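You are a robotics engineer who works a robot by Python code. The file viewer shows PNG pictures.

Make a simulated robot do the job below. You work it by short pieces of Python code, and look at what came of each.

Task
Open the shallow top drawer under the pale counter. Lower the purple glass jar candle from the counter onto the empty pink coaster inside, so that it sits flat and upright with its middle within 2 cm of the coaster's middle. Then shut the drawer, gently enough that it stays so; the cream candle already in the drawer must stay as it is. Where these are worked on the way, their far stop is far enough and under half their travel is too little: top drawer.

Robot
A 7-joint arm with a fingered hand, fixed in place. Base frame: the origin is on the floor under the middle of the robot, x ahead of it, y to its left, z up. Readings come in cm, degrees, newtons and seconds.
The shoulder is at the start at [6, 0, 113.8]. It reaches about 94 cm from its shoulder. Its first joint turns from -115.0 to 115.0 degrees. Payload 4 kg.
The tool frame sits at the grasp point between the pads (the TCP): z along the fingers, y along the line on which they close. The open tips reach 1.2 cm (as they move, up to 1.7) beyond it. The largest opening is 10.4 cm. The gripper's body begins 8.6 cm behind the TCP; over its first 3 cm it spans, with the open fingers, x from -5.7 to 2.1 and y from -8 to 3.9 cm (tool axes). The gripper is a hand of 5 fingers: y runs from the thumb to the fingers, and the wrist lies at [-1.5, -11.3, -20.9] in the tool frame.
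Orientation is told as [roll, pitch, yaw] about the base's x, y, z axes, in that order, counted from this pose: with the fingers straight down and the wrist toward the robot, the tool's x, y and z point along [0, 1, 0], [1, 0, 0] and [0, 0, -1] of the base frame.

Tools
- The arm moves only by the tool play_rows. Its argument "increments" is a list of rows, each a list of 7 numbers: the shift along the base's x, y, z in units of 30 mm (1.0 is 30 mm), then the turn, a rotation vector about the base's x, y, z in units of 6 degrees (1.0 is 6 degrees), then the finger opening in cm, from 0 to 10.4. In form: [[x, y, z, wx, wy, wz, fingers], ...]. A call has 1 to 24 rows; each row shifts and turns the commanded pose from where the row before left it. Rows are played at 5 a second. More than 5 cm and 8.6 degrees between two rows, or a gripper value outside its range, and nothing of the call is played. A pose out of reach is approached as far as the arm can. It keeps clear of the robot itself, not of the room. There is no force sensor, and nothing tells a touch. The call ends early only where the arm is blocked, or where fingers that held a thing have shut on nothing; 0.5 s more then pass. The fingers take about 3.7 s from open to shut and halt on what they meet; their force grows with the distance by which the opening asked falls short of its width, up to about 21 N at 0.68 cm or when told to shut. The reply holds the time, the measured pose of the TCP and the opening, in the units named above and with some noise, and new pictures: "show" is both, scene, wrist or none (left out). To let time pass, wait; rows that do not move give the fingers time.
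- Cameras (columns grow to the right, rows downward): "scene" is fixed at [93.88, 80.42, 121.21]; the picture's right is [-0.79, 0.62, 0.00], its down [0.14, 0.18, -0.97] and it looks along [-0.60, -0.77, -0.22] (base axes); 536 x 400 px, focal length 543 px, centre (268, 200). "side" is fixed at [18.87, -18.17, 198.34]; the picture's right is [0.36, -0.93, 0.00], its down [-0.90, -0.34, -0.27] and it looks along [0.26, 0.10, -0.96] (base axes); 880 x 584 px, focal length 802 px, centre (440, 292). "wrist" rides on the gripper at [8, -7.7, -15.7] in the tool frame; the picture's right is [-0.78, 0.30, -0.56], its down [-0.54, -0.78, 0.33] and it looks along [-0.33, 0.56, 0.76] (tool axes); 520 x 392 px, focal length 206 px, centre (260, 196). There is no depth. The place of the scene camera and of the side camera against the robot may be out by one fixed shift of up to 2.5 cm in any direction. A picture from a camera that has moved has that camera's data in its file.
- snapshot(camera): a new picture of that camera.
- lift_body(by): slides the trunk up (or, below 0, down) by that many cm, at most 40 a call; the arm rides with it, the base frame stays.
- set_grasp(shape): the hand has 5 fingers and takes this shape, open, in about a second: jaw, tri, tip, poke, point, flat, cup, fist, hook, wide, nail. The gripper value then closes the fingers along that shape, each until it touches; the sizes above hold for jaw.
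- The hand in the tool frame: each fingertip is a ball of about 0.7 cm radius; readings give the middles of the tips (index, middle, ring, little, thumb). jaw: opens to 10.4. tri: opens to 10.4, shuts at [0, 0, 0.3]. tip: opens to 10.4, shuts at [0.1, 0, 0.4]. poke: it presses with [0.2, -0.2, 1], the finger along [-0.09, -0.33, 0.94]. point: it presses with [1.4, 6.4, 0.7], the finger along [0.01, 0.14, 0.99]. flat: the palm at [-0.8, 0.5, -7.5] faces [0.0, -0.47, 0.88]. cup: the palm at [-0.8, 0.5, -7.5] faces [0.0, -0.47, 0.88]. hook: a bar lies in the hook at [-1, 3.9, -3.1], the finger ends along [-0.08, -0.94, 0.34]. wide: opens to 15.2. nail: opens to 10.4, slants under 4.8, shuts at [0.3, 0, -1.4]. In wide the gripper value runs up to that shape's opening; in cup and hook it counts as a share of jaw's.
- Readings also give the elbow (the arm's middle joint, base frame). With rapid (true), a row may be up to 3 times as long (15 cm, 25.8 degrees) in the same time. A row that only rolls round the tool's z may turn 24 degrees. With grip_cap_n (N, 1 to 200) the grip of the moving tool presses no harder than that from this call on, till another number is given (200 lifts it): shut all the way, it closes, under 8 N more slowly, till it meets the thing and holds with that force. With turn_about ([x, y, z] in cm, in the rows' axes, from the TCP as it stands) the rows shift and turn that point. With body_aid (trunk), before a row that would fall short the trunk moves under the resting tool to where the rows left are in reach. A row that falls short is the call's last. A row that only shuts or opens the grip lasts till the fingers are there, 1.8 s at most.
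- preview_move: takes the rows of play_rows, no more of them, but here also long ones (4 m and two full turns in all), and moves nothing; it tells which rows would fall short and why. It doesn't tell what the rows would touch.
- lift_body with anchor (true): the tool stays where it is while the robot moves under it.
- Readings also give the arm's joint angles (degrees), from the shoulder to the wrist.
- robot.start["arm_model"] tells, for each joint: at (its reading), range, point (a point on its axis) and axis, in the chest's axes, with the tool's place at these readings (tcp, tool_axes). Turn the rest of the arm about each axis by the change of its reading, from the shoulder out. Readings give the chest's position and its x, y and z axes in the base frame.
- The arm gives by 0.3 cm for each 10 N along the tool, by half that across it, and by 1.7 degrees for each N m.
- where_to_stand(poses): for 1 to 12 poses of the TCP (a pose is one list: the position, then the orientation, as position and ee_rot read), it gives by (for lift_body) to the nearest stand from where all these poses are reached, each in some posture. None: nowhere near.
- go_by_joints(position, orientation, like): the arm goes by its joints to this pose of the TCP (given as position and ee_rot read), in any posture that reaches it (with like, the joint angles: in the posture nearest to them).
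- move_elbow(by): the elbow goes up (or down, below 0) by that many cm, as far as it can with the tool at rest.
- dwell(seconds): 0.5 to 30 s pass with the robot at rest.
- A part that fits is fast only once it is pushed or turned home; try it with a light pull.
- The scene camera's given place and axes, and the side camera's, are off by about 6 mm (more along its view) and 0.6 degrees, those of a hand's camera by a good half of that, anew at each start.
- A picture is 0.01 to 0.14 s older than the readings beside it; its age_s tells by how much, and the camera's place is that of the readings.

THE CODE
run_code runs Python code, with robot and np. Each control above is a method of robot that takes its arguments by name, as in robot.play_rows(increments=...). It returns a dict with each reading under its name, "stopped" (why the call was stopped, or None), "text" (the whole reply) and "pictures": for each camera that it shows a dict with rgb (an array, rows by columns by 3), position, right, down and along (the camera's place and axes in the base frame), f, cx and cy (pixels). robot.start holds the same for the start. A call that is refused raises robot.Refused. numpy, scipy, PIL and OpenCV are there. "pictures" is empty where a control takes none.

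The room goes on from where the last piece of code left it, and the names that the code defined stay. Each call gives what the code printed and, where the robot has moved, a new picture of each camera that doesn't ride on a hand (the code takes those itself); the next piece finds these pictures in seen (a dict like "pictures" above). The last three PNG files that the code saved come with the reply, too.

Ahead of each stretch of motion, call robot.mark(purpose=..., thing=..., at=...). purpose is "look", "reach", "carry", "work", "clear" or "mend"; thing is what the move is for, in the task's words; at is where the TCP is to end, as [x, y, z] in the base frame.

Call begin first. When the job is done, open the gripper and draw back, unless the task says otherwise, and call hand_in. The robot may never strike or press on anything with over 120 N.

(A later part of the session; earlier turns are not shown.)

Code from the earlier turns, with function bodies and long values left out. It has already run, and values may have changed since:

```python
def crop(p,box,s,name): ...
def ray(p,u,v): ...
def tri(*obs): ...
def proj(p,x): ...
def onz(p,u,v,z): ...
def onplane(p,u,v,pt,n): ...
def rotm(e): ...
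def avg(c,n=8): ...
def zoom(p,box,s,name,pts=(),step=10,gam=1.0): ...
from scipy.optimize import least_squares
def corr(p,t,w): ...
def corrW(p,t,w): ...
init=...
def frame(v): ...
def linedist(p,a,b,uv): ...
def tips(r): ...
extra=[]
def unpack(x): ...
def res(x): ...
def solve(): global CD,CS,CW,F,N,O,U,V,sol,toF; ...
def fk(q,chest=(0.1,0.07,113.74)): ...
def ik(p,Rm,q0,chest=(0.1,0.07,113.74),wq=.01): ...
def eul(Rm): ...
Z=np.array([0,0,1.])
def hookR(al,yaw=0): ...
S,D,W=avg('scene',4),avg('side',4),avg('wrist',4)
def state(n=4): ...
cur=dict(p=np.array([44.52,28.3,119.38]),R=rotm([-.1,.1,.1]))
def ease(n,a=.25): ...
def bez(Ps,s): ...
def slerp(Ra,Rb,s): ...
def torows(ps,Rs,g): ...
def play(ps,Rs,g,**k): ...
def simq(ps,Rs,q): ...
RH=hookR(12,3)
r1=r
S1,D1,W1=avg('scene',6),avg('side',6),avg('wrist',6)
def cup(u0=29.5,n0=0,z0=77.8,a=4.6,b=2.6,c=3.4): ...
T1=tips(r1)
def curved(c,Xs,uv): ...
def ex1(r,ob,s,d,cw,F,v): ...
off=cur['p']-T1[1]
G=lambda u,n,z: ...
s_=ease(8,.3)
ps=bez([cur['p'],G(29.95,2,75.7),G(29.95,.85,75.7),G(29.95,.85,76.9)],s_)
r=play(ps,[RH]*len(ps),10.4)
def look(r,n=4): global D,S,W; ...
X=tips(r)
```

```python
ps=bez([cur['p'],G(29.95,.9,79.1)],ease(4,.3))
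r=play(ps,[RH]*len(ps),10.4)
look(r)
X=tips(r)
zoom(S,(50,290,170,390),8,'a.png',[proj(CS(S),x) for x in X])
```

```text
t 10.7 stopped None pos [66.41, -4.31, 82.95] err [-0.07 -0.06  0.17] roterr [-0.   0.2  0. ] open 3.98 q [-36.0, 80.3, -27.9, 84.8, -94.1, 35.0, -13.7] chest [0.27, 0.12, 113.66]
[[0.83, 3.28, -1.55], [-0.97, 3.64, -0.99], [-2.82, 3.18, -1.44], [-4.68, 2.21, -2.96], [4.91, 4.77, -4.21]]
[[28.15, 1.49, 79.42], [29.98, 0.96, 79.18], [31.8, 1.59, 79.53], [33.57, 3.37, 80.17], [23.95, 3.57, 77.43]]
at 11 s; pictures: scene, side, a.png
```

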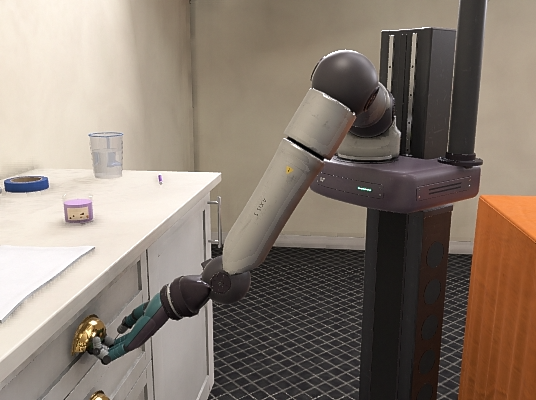

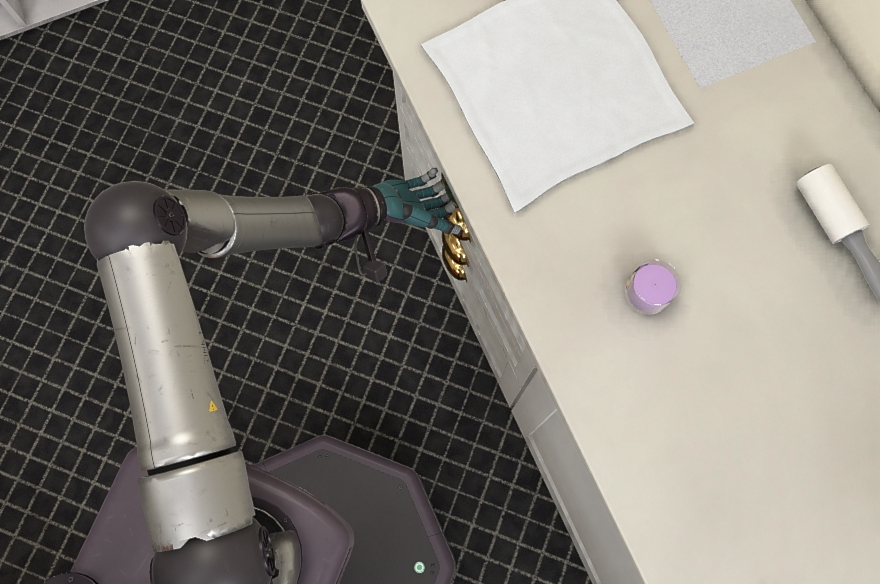

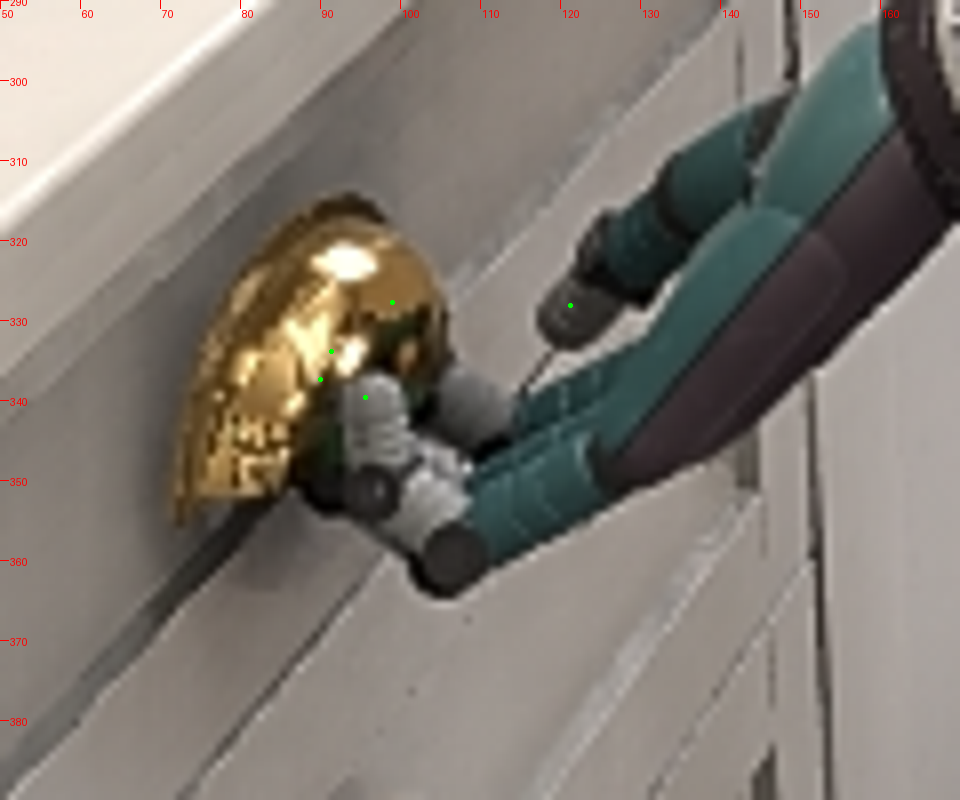

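```python
p_hook=cur['p'].copy()
tgt=p_hook+22*N
robot.mark(purpose='work',thing='top drawer',at=tgt.round(1).tolist())
ps=bez([cur['p'],tgt],ease(20,.25))
r=play(ps,[RH]*len(ps),10.4)
look(r)
zoom(D,(220,0,620,400),2.8,'a.png',step=20)
zoom(S,(0,220,330,400),3.5,'b.png',step=20)
zoom(W,(0,0,520,392),2,'c.png',step=20)
```

```text
t 15.3 stopped None pos [50.88, 11.08, 82.92] err [-0.01 -0.2   0.14] roterr [-0.4 -0.2 -0.5] open 3.99 q [-56.0, 74.4, -14.3, 96.6, -77.7, 53.2, -13.1] chest [0.2, 0.12, 113.75]
[[0.82, 3.28, -1.68], [-0.98, 3.77, -1.05], [-2.81, 3.11, -1.47], [-4.7, 2.09, -3.0], [4.91, 4.77, -4.21]]
[[28.11, 23.46, 79.36], [29.93, 22.81, 79.01], [31.74, 23.44, 79.56], [33.56, 25.24, 80.22], [23.92, 25.43, 77.37]]
at 15 s; pictures: scene, side, a.png, b.png, c.png
```

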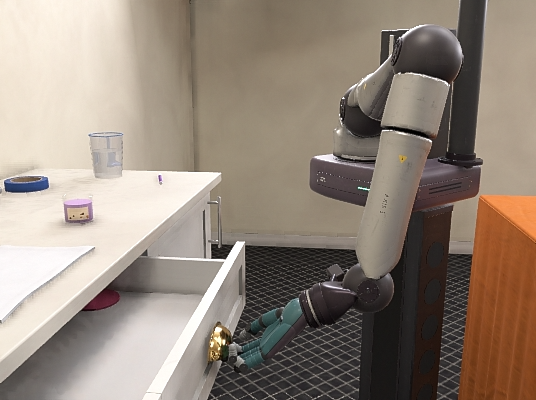

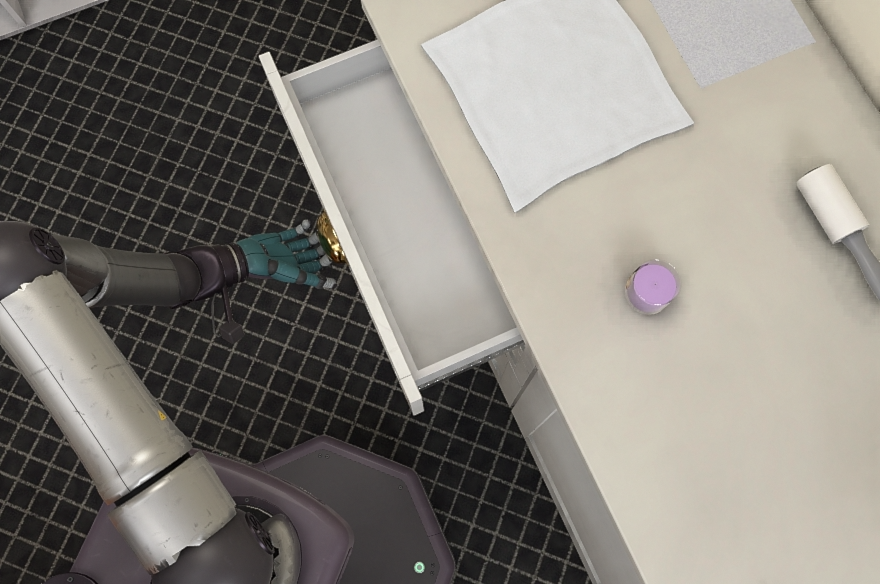

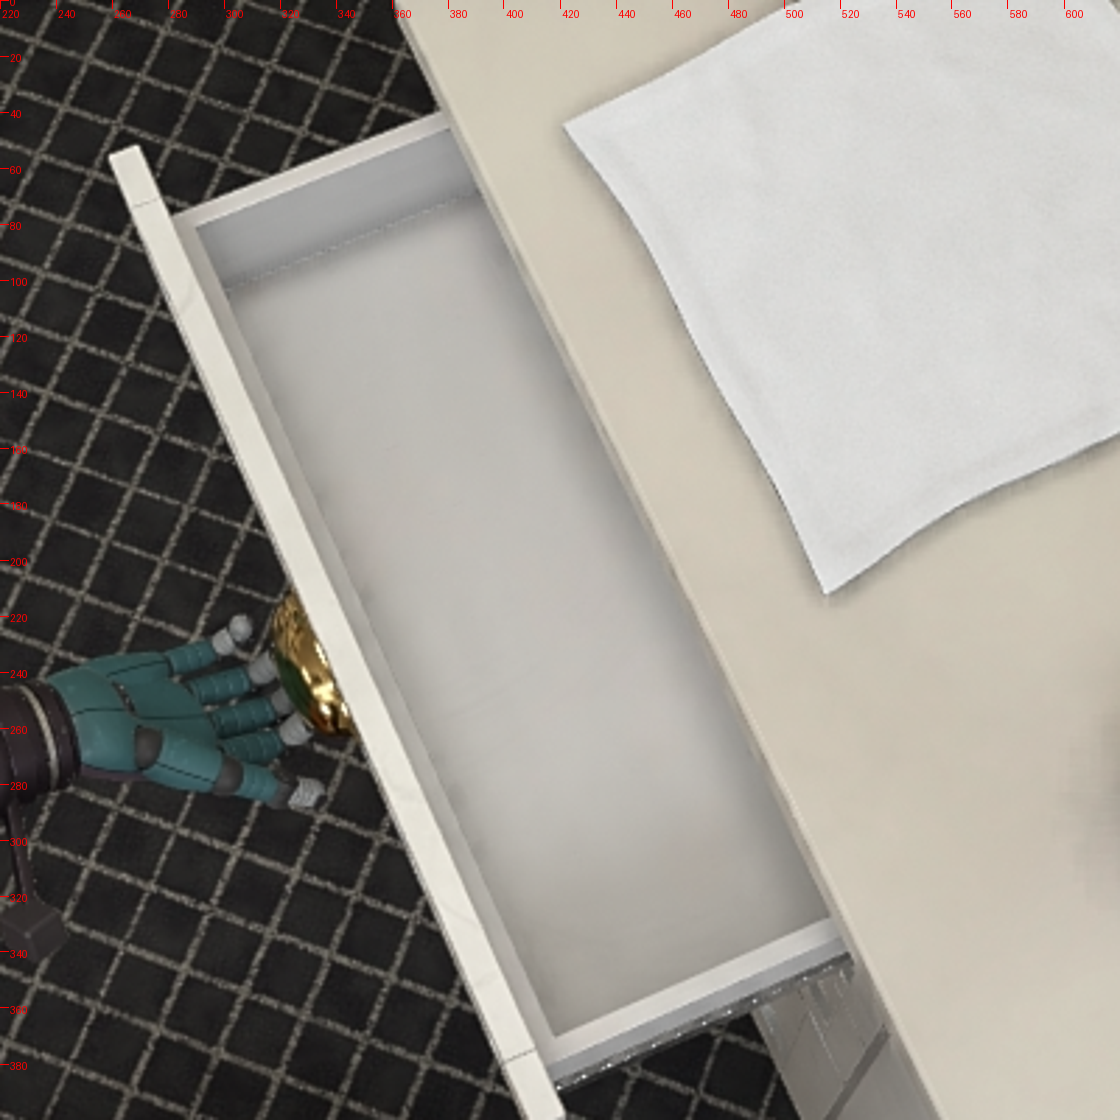

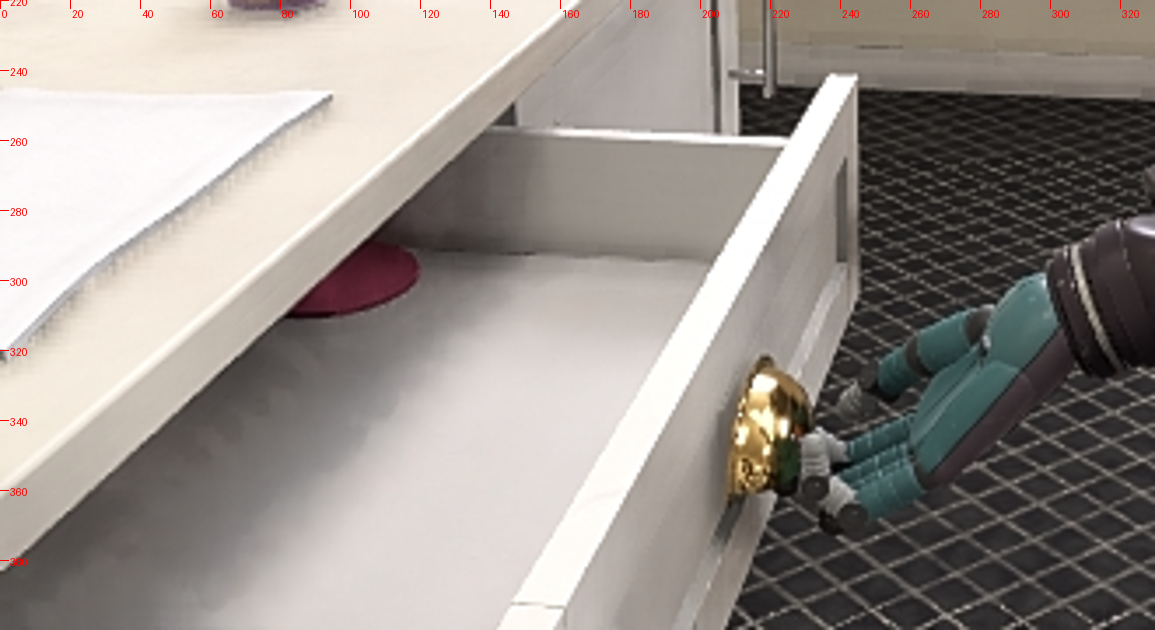

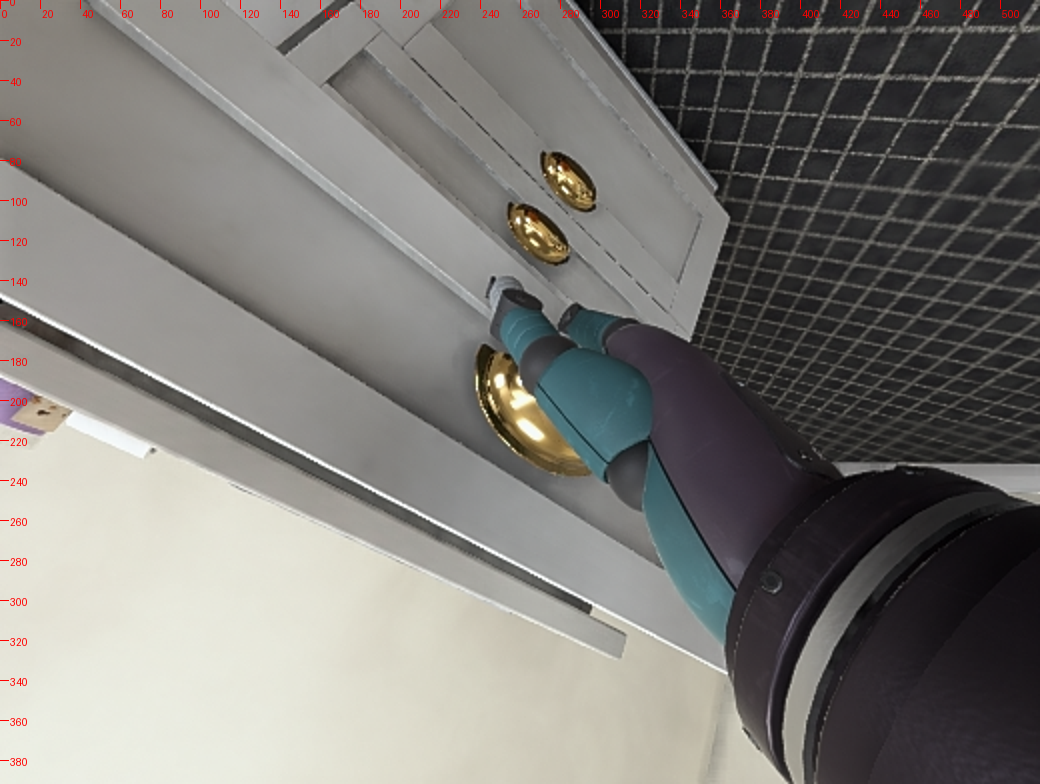

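```python
s,d=CS(S),CD(D)
print('front corner',toF(tri((s,244.7,241.2),(d,414,415))[0]),toF(onz(d,259,56,86.6)),toF(onz(d,269.5,52,86.6)))
print('side wall top', [toF(onplane(s,*uv,F(5,0,0),U)) for uv in[(150,258),(220,262),(150,292.5),(200,294.5)]])
for z in(83,84): print([toF(onz(d,*uv,z)) for uv in[(418.5,370),(516,327.5),(290,81),(380,46)]])
print([toF(onplane(d,*uv,F(54.5,0,0),U)) for uv in[(302,104),(385,70)]])
print('coaster',[toF(onz(s,*uv,76)) for uv in[(120,297),(93,310),(108,289)]])
print('counter back',toF(onz(d,800,0,90)),toF(onz(d,880,115,90)))
print('chest', [toF(tri((s,310,165),(d,353,535))[0]),tri((s,310,165),(d,353,535))])
zoom(D,(380,300,560,430),6,'a.png',step=20)
```

```text
front corner [-1.28 21.66 86.34] [59.84 21.54 86.6 ] [59.83 19.79 86.6 ]
side wall top [array([ 5.  ,  2.58, 83.88]), array([ 5.  , 17.33, 83.68]), array([ 5.  ,  2.22, 76.24]), array([ 5.  , 12.97, 76.36])]
[array([ 4.75, 18.64, 83.  ]), array([ 4.66,  3.07, 83.  ]), array([55.99, 18.53, 83.  ]), array([55.93,  2.9 , 83.  ])]
[array([ 4.57, 18.68, 84.  ]), array([ 4.48,  3.25, 84.  ]), array([55.37, 18.59, 84.  ]), array([55.31,  3.09, 84.  ])]
[array([54.5 , 18.02, 77.65]), array([54.5 ,  3.  , 77.97])]
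coaster [array([ 7.55, -3.35, 76.  ]), array([14.35, -6.12, 76.  ]), array([ 3.74, -7.57, 76.  ])]
counter back [ 32.34 -58.33  90.  ] [ 10.46 -58.89  90.  ]
chest [array([-12.89,  34.29, 101.15]), (array([ 13.02, -10.3 , 101.15]), [0.18, 0.18])]
at 15 s; pictures: a.png
```

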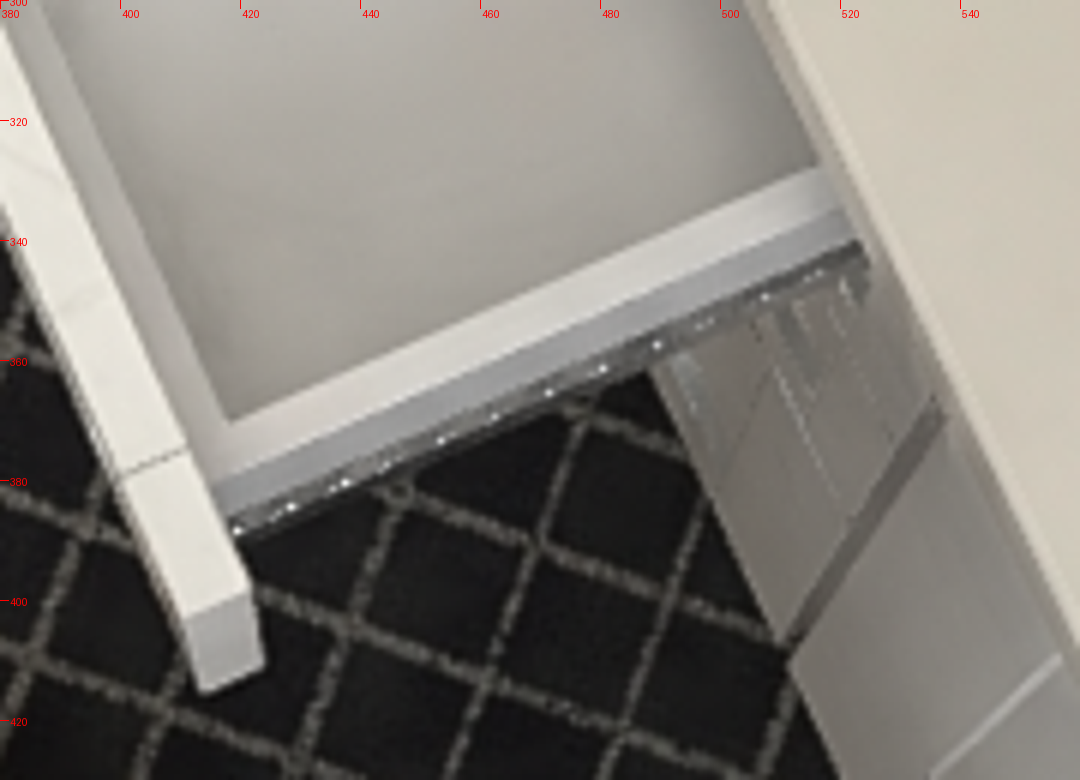

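```python
tgt=p_hook+39.3*N
ps=bez([cur['p'],tgt],ease(17,.3))
print(robot.preview_move(increments=torows(ps,[RH]*len(ps),10.4))['text'])
robot.mark(purpose='work',thing='top drawer',at=tgt.round(1).tolist())
r=play(ps,[RH]*len(ps),10.4)
look(r)
zoom(D,(120,0,560,480),2.4,'a.png',step=20)
zoom(S,(0,220,420,400),3,'b.png',step=20)
```

```text
every row is in reach
fingertips at the last pose, as now bent (base frame): [[37.3, 23.4, 79.3], [39.0, 24.3, 79.0], [39.8, 26.0, 79.5], [39.9, 28.5, 80.2], [33.0, 21.8, 77.3]]
t 19.1 stopped None pos [38.67, 23.09, 82.87] err [ 0.03 -0.4   0.09] roterr [-0.3 -0.2 -0.5] open 3.99 q [-69.2, 74.2, -2.6, 90.5, -62.5, 69.5, -16.2] chest [0.13, 0.28, 113.72]
[[0.83, 3.26, -1.64], [-0.98, 3.77, -1.05], [-2.76, 3.14, -1.58], [-4.7, 2.09, -3.0], [4.91, 4.77, -4.21]]
[[27.99, 40.55, 79.34], [29.83, 39.94, 78.96], [31.58, 40.67, 79.46], [33.45, 42.36, 80.18], [23.82, 42.55, 77.32]]
at 19 s; pictures: scene, side, a.png, b.png
```

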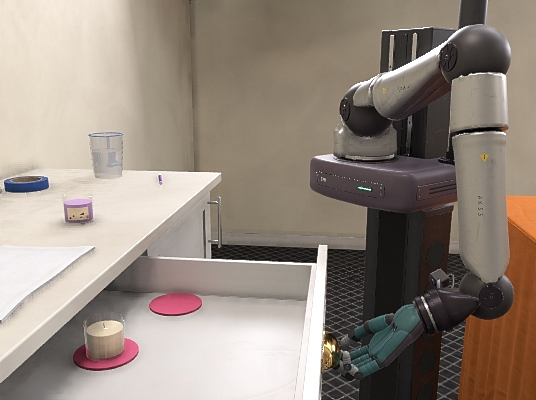

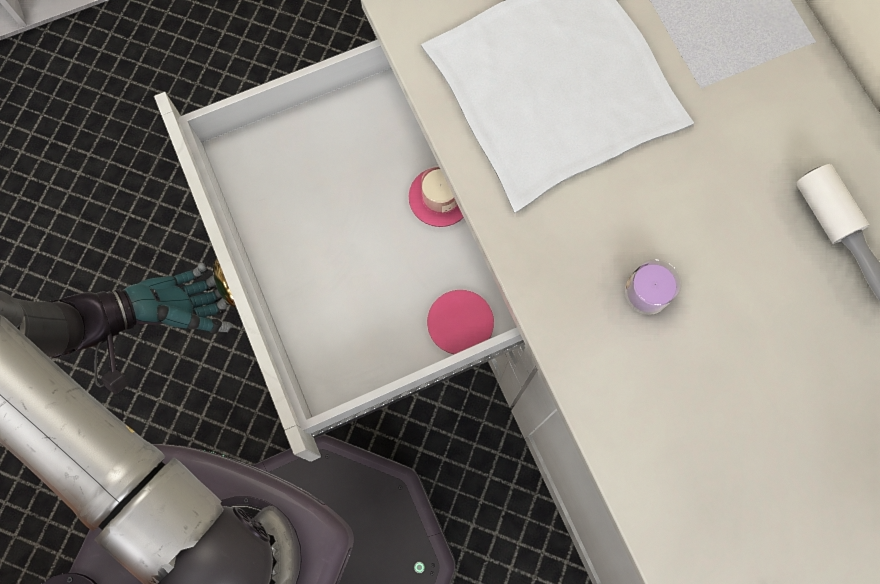

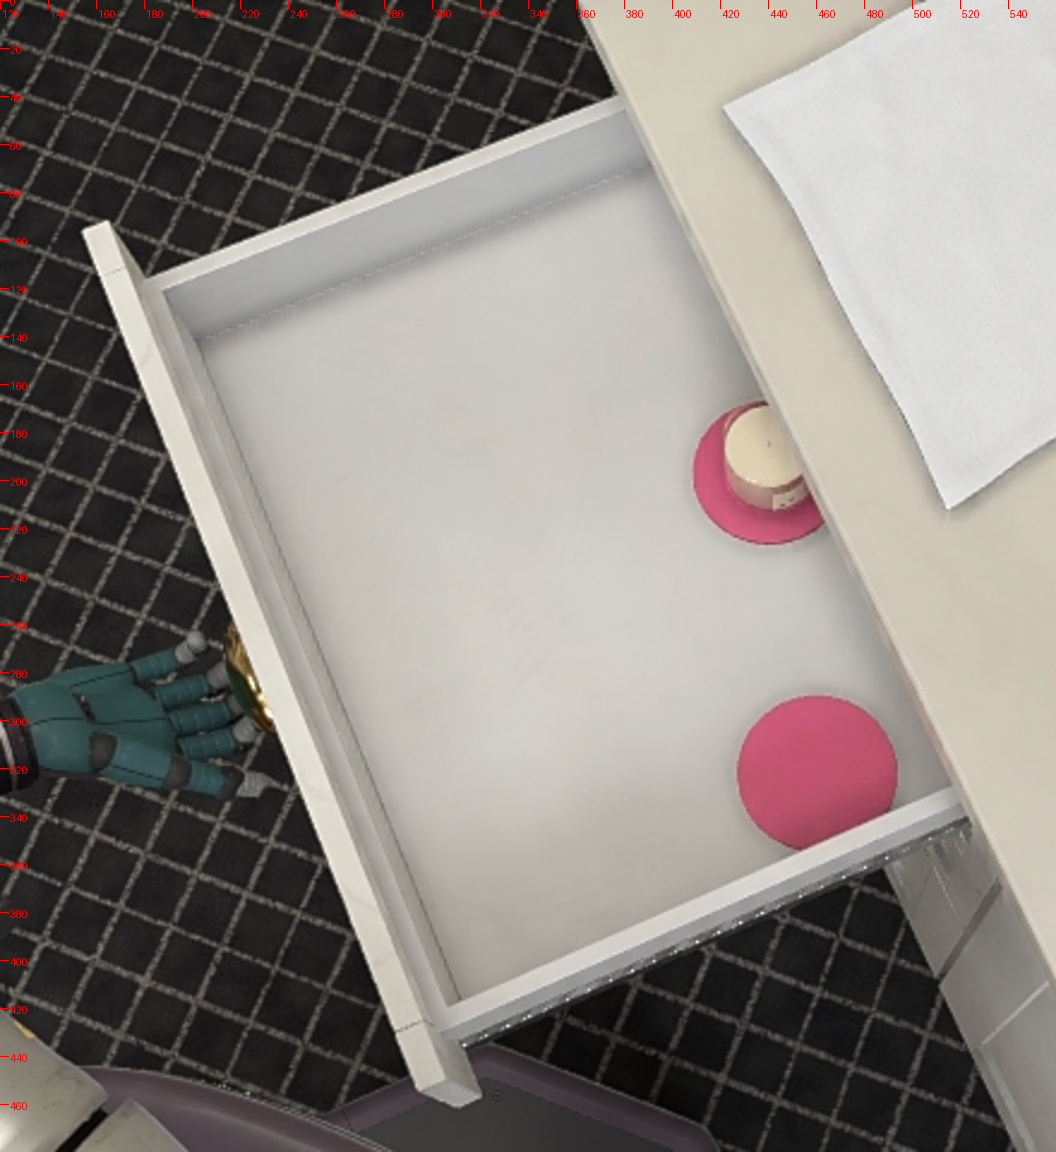

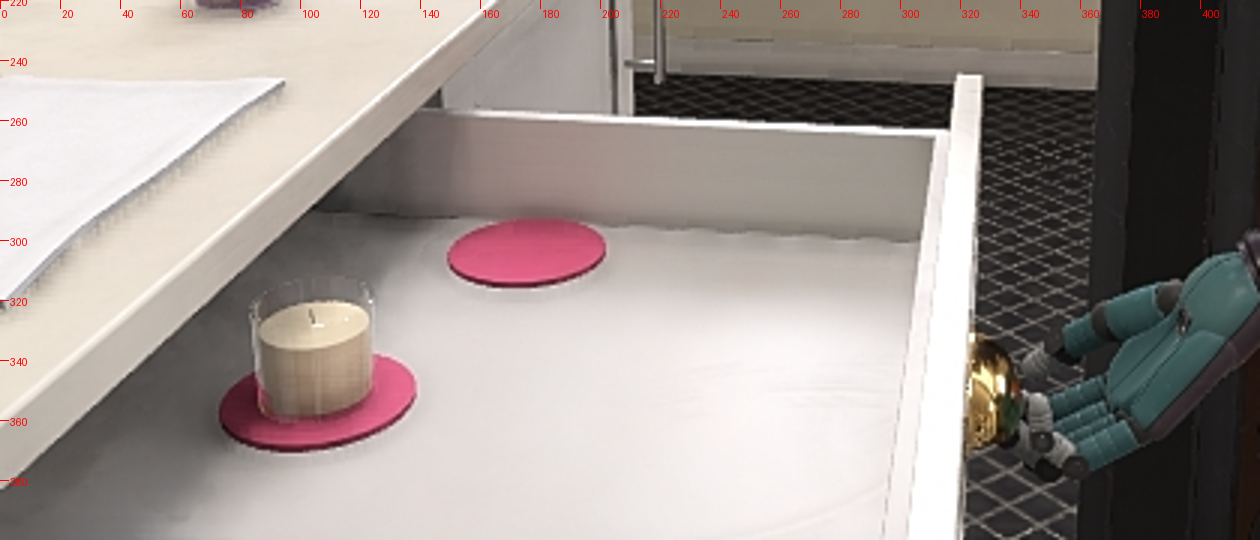

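```python
import cv2
def pinkedge(p,box):
    a=p['rgb'].astype(float);k=6
    m=(a[...,0]-a[...,1])[box[1]:box[3],box[0]:box[2]]
    m=cv2.resize(m,None,fx=k,fy=k,interpolation=cv2.INTER_CUBIC)
    th=(np.percentile(m,95)+np.percentile(m,5))/2
    cs,_=cv2.findContours((m>th).astype(np.uint8),cv2.RETR_EXTERNAL,cv2.CHAIN_APPROX_NONE)
    c=max(cs,key=len)[:,0].astype(float);return (c+.5)/k+np.array(box[:2])
def fitcoaster(obs,x0):
    def f(x):
        out=[]
        for c,E in obs:
            for uv in E:
                o,dd=ray(c,*uv);q=o+dd*(x[2]-o[2])/dd[2];out.append(np.linalg.norm(q[:2]-x[:2])-x[3])
        return np.array(out)
    so=least_squares(f,x0,loss='cauchy',f_scale=.1);return so.x
s,d=CS(S),CD(D);S2,D2=S,D
e1=pinkedge(S,(140,285,210,322))[::8];e2=pinkedge(D,(420,282,500,360))[::10]
co=fitcoaster([(s,e1),(d,e2)],np.r_[F(10,10,76.5),5]);print(co,toF(co[:3]))
print('cream',toF(tri((s,104.5,328),(d,440,185.5))[0]),tri((s,104.5,328),(d,440,185.5))[1])
print('front',toF(tri((s,327.3,245),(d,292.7,452))[0]),toF(onz(d,154.3,96,86.6)))
print('wall in corner',toF(tri((s,311,265.5),(d,308.5,419))[0]))
print('floor',[toF(onplane(s,*uv,F(4.6,0,0),U)) for uv in[(130,291.5),(230,296),(300,300)]],[toF(onplane(d,*uv,F(55.4,0,0),U)) for uv in[(204,142),(385,70)]])
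zoom(S,(60,280,220,380),7,'a.png')
```

```text
[ 46.96273687 -11.58877439  76.37194677   5.15725436] [10.15  9.33 76.37]
cream [30.59  3.6  80.71] [0.03, 0.03]
front [ 0.78 38.94 86.86] [59.93 38.75 86.6 ]
wall in corner [ 4.6  35.75 83.63]
floor [array([ 4.6 , -2.32, 76.06]), array([ 4.6 , 19.22, 76.2 ]), array([ 4.6 , 33.75, 76.11])] [array([55.4 , 35.33, 76.35]), array([55.4 ,  2.73, 76.43])]
at 19 s; pictures: a.png
```

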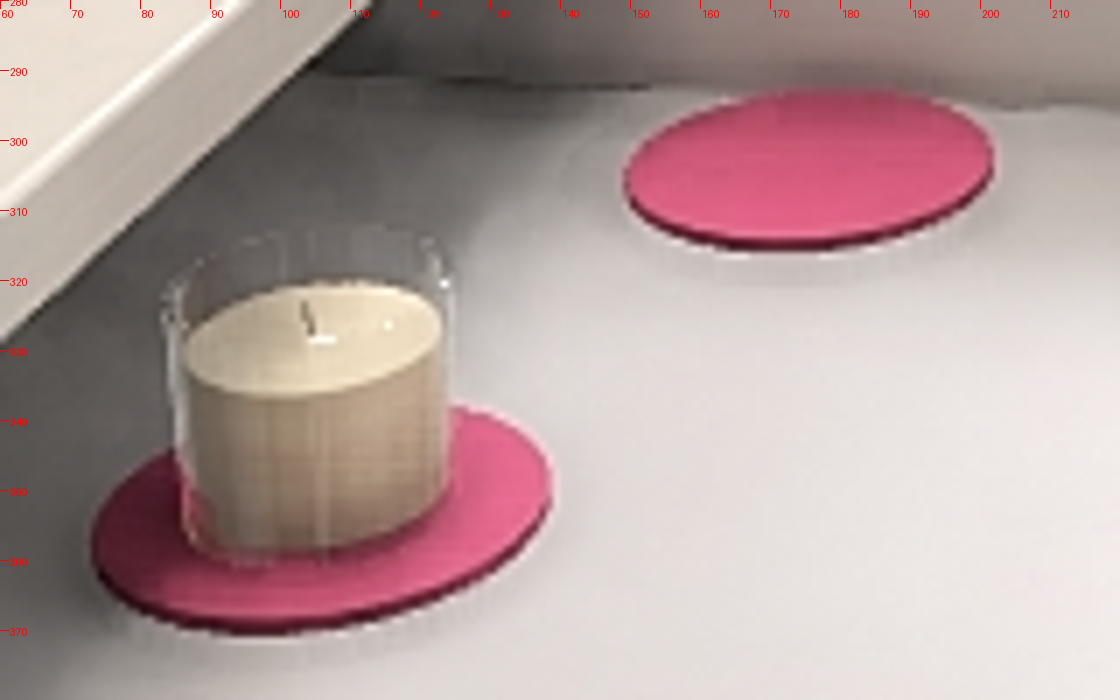

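```python
robot.mark(purpose='work',thing='top drawer',at=(p_hook+43.5*N).round(1).tolist())
n_prev=np.mean([toF(x)[1] for x in tips(r)[:3]])
for k in(41.4,43.5):
    ps=bez([cur['p'],p_hook+k*N],ease(4,.2))
    r=play(ps,[RH]*len(ps),10.4)
    n_now=np.mean([toF(x)[1] for x in tips(r)[:3]]);print('tips moved',n_now-n_prev,r['fingertips'])
    if r['stopped'] or n_now-n_prev<1.75: break
    n_prev=n_now
look(r)
s,d=CS(S),CD(D)
e1=pinkedge(S,(140,285,235,322))[::8];e2=pinkedge(D,(390,282,500,375))[::10]
co=fitcoaster([(s,e1),(d,e2)],np.r_[F(10,13,76.5),5]);print(co,toF(co[:3]))
zoom(S,(0,220,480,400),2.6,'b.png',step=20)
```

```text
t 20.3 stopped None pos [37.27, 24.79, 82.85] err [ 0.12 -0.18  0.07] roterr [-0.3 -0.3 -0.5] open 3.99 q [-70.7, 74.5, -1.4, 88.8, -60.9, 71.6, -16.7] chest [0.12, 0.29, 113.72]
tips moved 2.163333333333334 [[0.98, 3.36, -1.59], [-0.98, 3.77, -1.05], [-2.76, 3.14, -1.58], [-4.7, 2.09, -3.0], [4.91, 4.77, -4.21]]
t 21.6 stopped None pos [35.74, 26.23, 82.99] err [ 0.08 -0.23  0.21] roterr [-0.4 -0.3 -0.4] open 3.99 q [-72.2, 74.8, -0.2, 87.0, -59.4, 73.7, -17.2] chest [0.13, 0.29, 113.72]
tips moved 2.056666666666665 [[0.78, 3.3, -1.56], [-0.98, 3.77, -1.05], [-2.81, 3.15, -1.46], [-4.7, 2.09, -3.0], [4.91, 4.77, -4.21]]
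[[0.78, 3.3, -1.56], [-0.98, 3.77, -1.05], [-2.81, 3.15, -1.46], [-4.7, 2.09, -3.0], [4.91, 4.77, -4.21]]
[[28.2, 44.75, 79.43], [29.98, 44.23, 79.08], [31.79, 44.84, 79.59], [33.6, 46.66, 80.29], [23.97, 46.83, 77.43]]
[43.99868618 -8.62095999 76.38588222  5.15839417] [10.16 13.53 76.39]
at 22 s; pictures: scene, side, b.png
```

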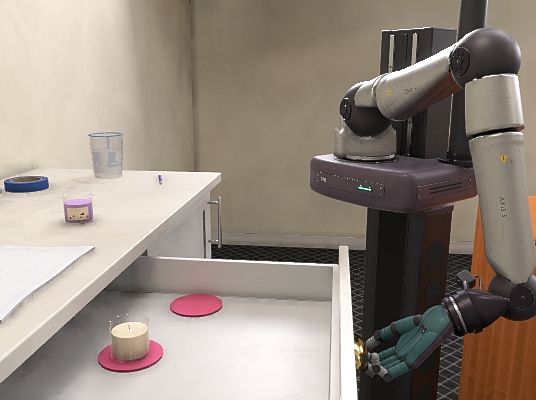

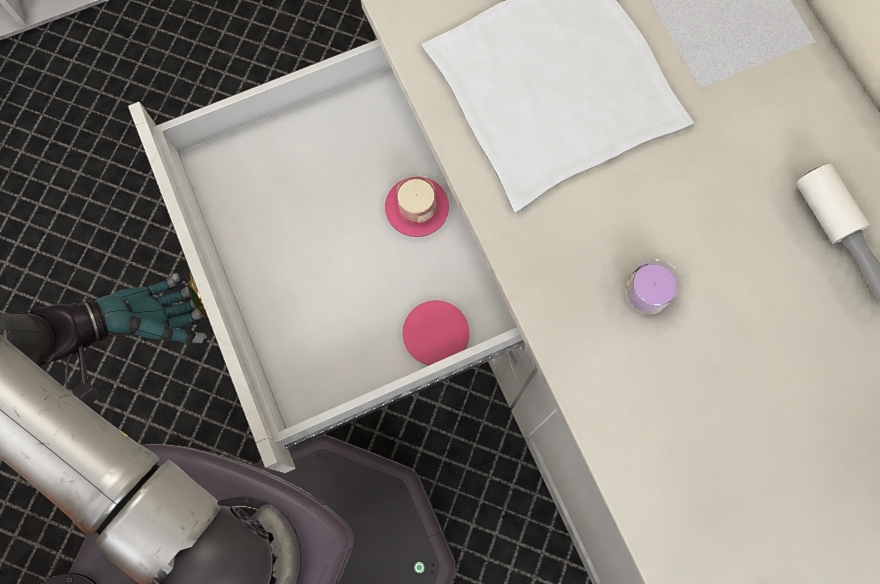

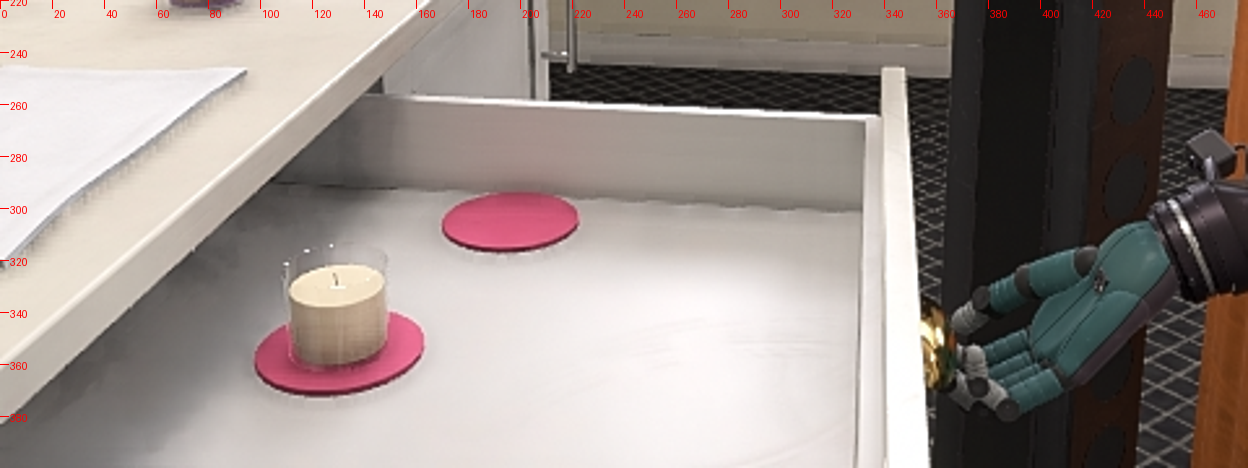

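```python
cream0=toF(tri((s,129.7,330),(d,416.5,195.5))[0]);print('cream',cream0)
DO=43.1
def boxes(do):
    return dict(counter=([-62,-59,87.4],[60.6,3.8,90.05]),front=([0,do-1.9,72.5],[60,do,86.7]),cup=([25.4,do,78.2],[34.8,do+2.8,81.9]),
      wallR=([3,-5,75],[4.6,do-1.9,83.8]),wallL=([55.4,-5,75],[57,do-1.9,83.8]),wallF=([3,do-3.2,75],[57,do-1.9,83.8]),floor=([3,-5,74],[57,do-2,76.2]),cab=([-62,-59,0],[60,0,87.4]),
      cream=([27.4,do-38.5,76],[33.8,do-32.1,82.4]))
HOOKPTS=[(t,.75) for t in r['fingertips']]+[([.9,6,-4.6],.9),([-.9,6.5,-4.3],.9),([-2.9,6.1,-4.6],.9),([-4.8,5,-5.3],.9),([-.9,5.4,-1.6],.8)]
BODY=[([8,-7.7,-15.7],3),([-1.5,-11.3,-20.9],5),([-1.3,-6.5,-16],4.2),([-1,-2,-11.5],3),([1,2.5,-8.3],1.3),([-4.5,2,-8.5],1.3),([-1.5,3,-8.3],1.3)]
def clear(ps,Rs,pts,do=None,show=True):
    B=boxes(DO if do is None else do);out=[]
    for i,(p,Rm) in enumerate(zip(ps,Rs)):
        best=(99,)
        for j,(t,rad) in enumerate(pts):
            x=toF(p+Rm@np.array(t))
            for k,(a,b) in B.items():
                dd=np.linalg.norm(np.maximum(0,np.maximum(np.array(a)-x,x-np.array(b))))-rad
                if dd<best[0]: best=(round(float(dd),1),k,j)
        out.append(best)
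    if show: print(out)
    return out
p0=cur['p'].copy()
psA=bez([p0,p0-3.2*Z-.2*N,p0-3.6*Z-.2*N,p0-3.6*Z+1*N,p0-3.0*Z+5*N],ease(9,.3))
clear(psA,[RH]*9,HOOKPTS+BODY)
print([toF(p+RH@np.array(r['fingertips'][2])).tolist() for p in psA])
CAN=np.array([V['wx'],V['wy'],90.04])
RG=rotm([0,0,0])
preG=CAN+Z*13+RG@np.array([.35,0,0])
s_=ease(24,.2)
psB=bez([psA[-1],psA[-1]+Z*26+2*N,F(16,25,112),preG+Z*5+N*8,preG],s_);RsB=slerp(RH,RG,s_)
clear(psB,RsB,HOOKPTS+BODY)
simq(psB,RsB,r['joint angles'])
rows=torows(np.r_[psA[-1:],psB],[RH]+RsB,10.4);print(np.linalg.norm(np.array(rows)[1:,:3],axis=1).max()*3,np.linalg.norm(np.array(rows)[:,3:6],axis=1).max()*6)
print(robot.preview_move(increments=torows(psB,RsB,10.4))['text'])
```

```text
cream [30.56  7.73 80.62]
[(-0.8, 'cup', 0), (-0.8, 'cup', 2), (0.3, 'cup', 3), (1.1, 'front', 1), (1.6, 'cup', 2), (2.1, 'cup', 2), (2.8, 'cup', 1), (3.3, 'cup', 1), (3.5, 'cup', 1)]
[[31.89, 45.09, 79.09], [31.89, 45.04, 78.34], [31.89, 45.04, 77.16], [31.89, 45.55, 76.16], [31.89, 46.71, 76.0], [31.89, 47.88, 76.1], [31.89, 49.05, 76.25], [31.89, 49.8, 76.35], [31.89, 50.11, 76.4]]
[(3.2, 'cup', 1), (3.0, 'cup', 1), (2.9, 'cup', 1), (2.8, 'cup', 9), (4.1, 'front', 9), (4.3, 'front', 9), (6.4, 'front', 6), (8.1, 'front', 4), (10.2, 'front', 4), (12.5, 'front', 4), (15.4, 'front', 4), (18.6, 'front', 4), (21.7, 'counter', 9), (19.5, 'counter', 9), (17.9, 'counter', 9), (17.0, 'counter', 9), (16.9, 'counter', 0), (16.8, 'counter', 0), (16.5, 'counter', 1), (15.9, 'counter', 1), (15.1, 'counter', 1), (14.3, 'counter', 1), (13.7, 'counter', 1), (13.3, 'counter', 1)]
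2 [28.92 49.17 84.82] [-75.  72.   3.  83. -54.  78. -14.] 0.0 elb [ 18.  63. 124.] wr [31. 72. 93.]
5 [26.51 45.1  95.71] [-70.  49.   1.  98. -49.  74.  -4.] 0.0 elb [ 13.  58. 137.] wr [ 30.  66. 107.]
8 [ 21.71  35.83 103.04] [-61.  26.  -6. 114. -49.  64.   3.] 0.0 elb [  4.  51. 145.] wr [ 26.  54. 118.]
11 [ 16.25  24.76 106.54] [-47.   9. -16. 123. -49.  49.   0.] 0.0 elb [ -5.  47. 148.] wr [ 20.  39. 125.]
14 [ 10.79  13.18 107.71] [-28.   5. -28. 121. -31.  31. -21.] 0.02 elb [ -8.  46. 149.] wr [ 12.  25. 129.]
17 [  5.62   1.42 107.16] [  9.  15. -19. 107.  19.  28. -66.] 0.02 elb [ -5.  39. 148.] wr [  3.  10. 129.]
20 [  1.53  -9.67 104.96] [ 31.  32. -12.  87.  43.  39. -76.] 0.0 elb [ -6.  28. 143.] wr [ -6.  -2. 126.]
23 [  0.65 -14.23 103.04] [ 36.  41. -10.  77.  48.  43. -73.] 0.0 elb [ -7.  24. 140.] wr [ -8.  -7. 124.]
4.288469347518555 7.708630048895698
every row is in reach
fingertips at the last pose, as now bent (base frame): [[60.2, -34.3, 104.7], [60.6, -36.1, 104.2], [60.1, -37.9, 104.6], [59.0, -39.8, 106.1], [61.7, -30.2, 107.3]]
at 22 s; pictures: scene, side
```

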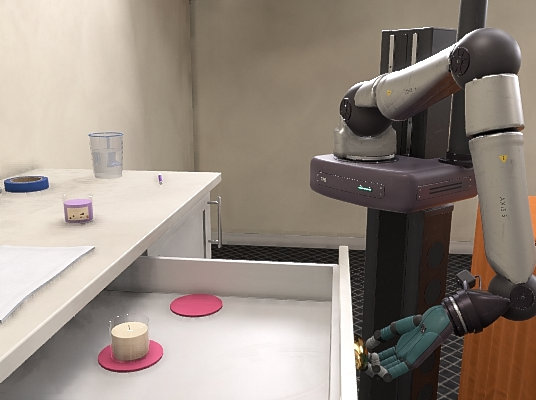

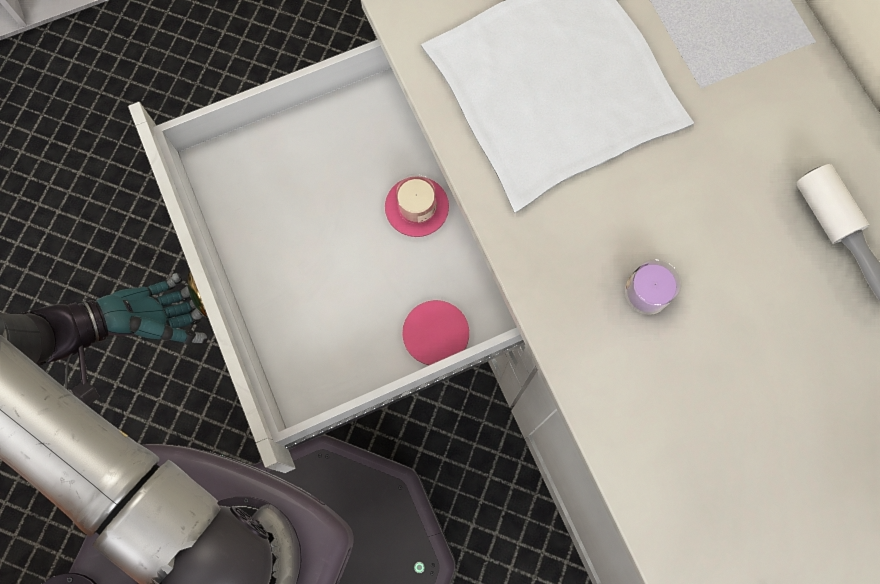

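```python
robot.mark(purpose='clear',thing='top drawer',at=psA[-1].round(1).tolist())
r=play(psA,[RH]*9,10.4)
assert not r['stopped']
robot.mark(purpose='reach',thing='purple glass jar candle',at=preG.round(1).tolist())
r=play(psB,RsB,10.4)
assert not r['stopped']
r=robot.set_grasp(shape='jaw');print(r['position'],r['ee_rot'],r['opening'])
look(r,6);r3=r;S3,D3,W3=S,D,W
def circ(c,rad,z,n=16): return [np.array([c[0]+rad*np.cos(a),c[1]+rad*np.sin(a),z]) for a in np.linspace(0,2*np.pi,n,endpoint=False)]
X=tips(r)+circ(CAN,3.1,95.6)+circ(CAN,3.1,90.04)+[CAN+4.14*Z]
zoom(S,(20,110,160,240),7,'a.png',[proj(CS(S),x) for x in X],gam=1.4)
zoom(D,(560,190,760,380),5,'b.png',[proj(CD(D),x) for x in X])
zoom(W,(120,140,380,392),4,'c.png',[proj(CW(W),x) for x in X],step=20)
```

```text
t 23.8 stopped None pos [31.83, 29.76, 79.82] err [-0.29 -0.22  0.04] roterr [-0.   0.  -0.2] open 3.99 q [-75.3, 80.9, 3.4, 78.1, -57.2, 78.5, -17.2] chest [0.01, 0.38, 113.81]
t 29.8 stopped None pos [56.96, -35.07, 103.15] err [ 0.01 -0.12  0.11] roterr [ 0.2  0.1 -0.2] open 3.99 q [34.1, 41.2, -13.9, 77.3, 51.1, 44.5, -74.5] chest [0.24, -0.08, 113.92]
[56.99, -35.07, 103.16] [0.2, 0.1, -0.1] 9.86
[[0.63, 5.78, 0.27], [-1.07, 5.94, 0.36], [-2.7, 5.83, 0.11], [-4.36, 5.61, -1.93], [0.74, -5.48, 0.33]]
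[[5.11, -18.0, 102.88], [4.02, -19.31, 102.79], [2.78, -20.38, 103.03], [1.45, -21.4, 105.06], [-2.74, -9.93, 102.84]]
at 31 s; pictures: scene, side, a.png, b.png, c.png
```

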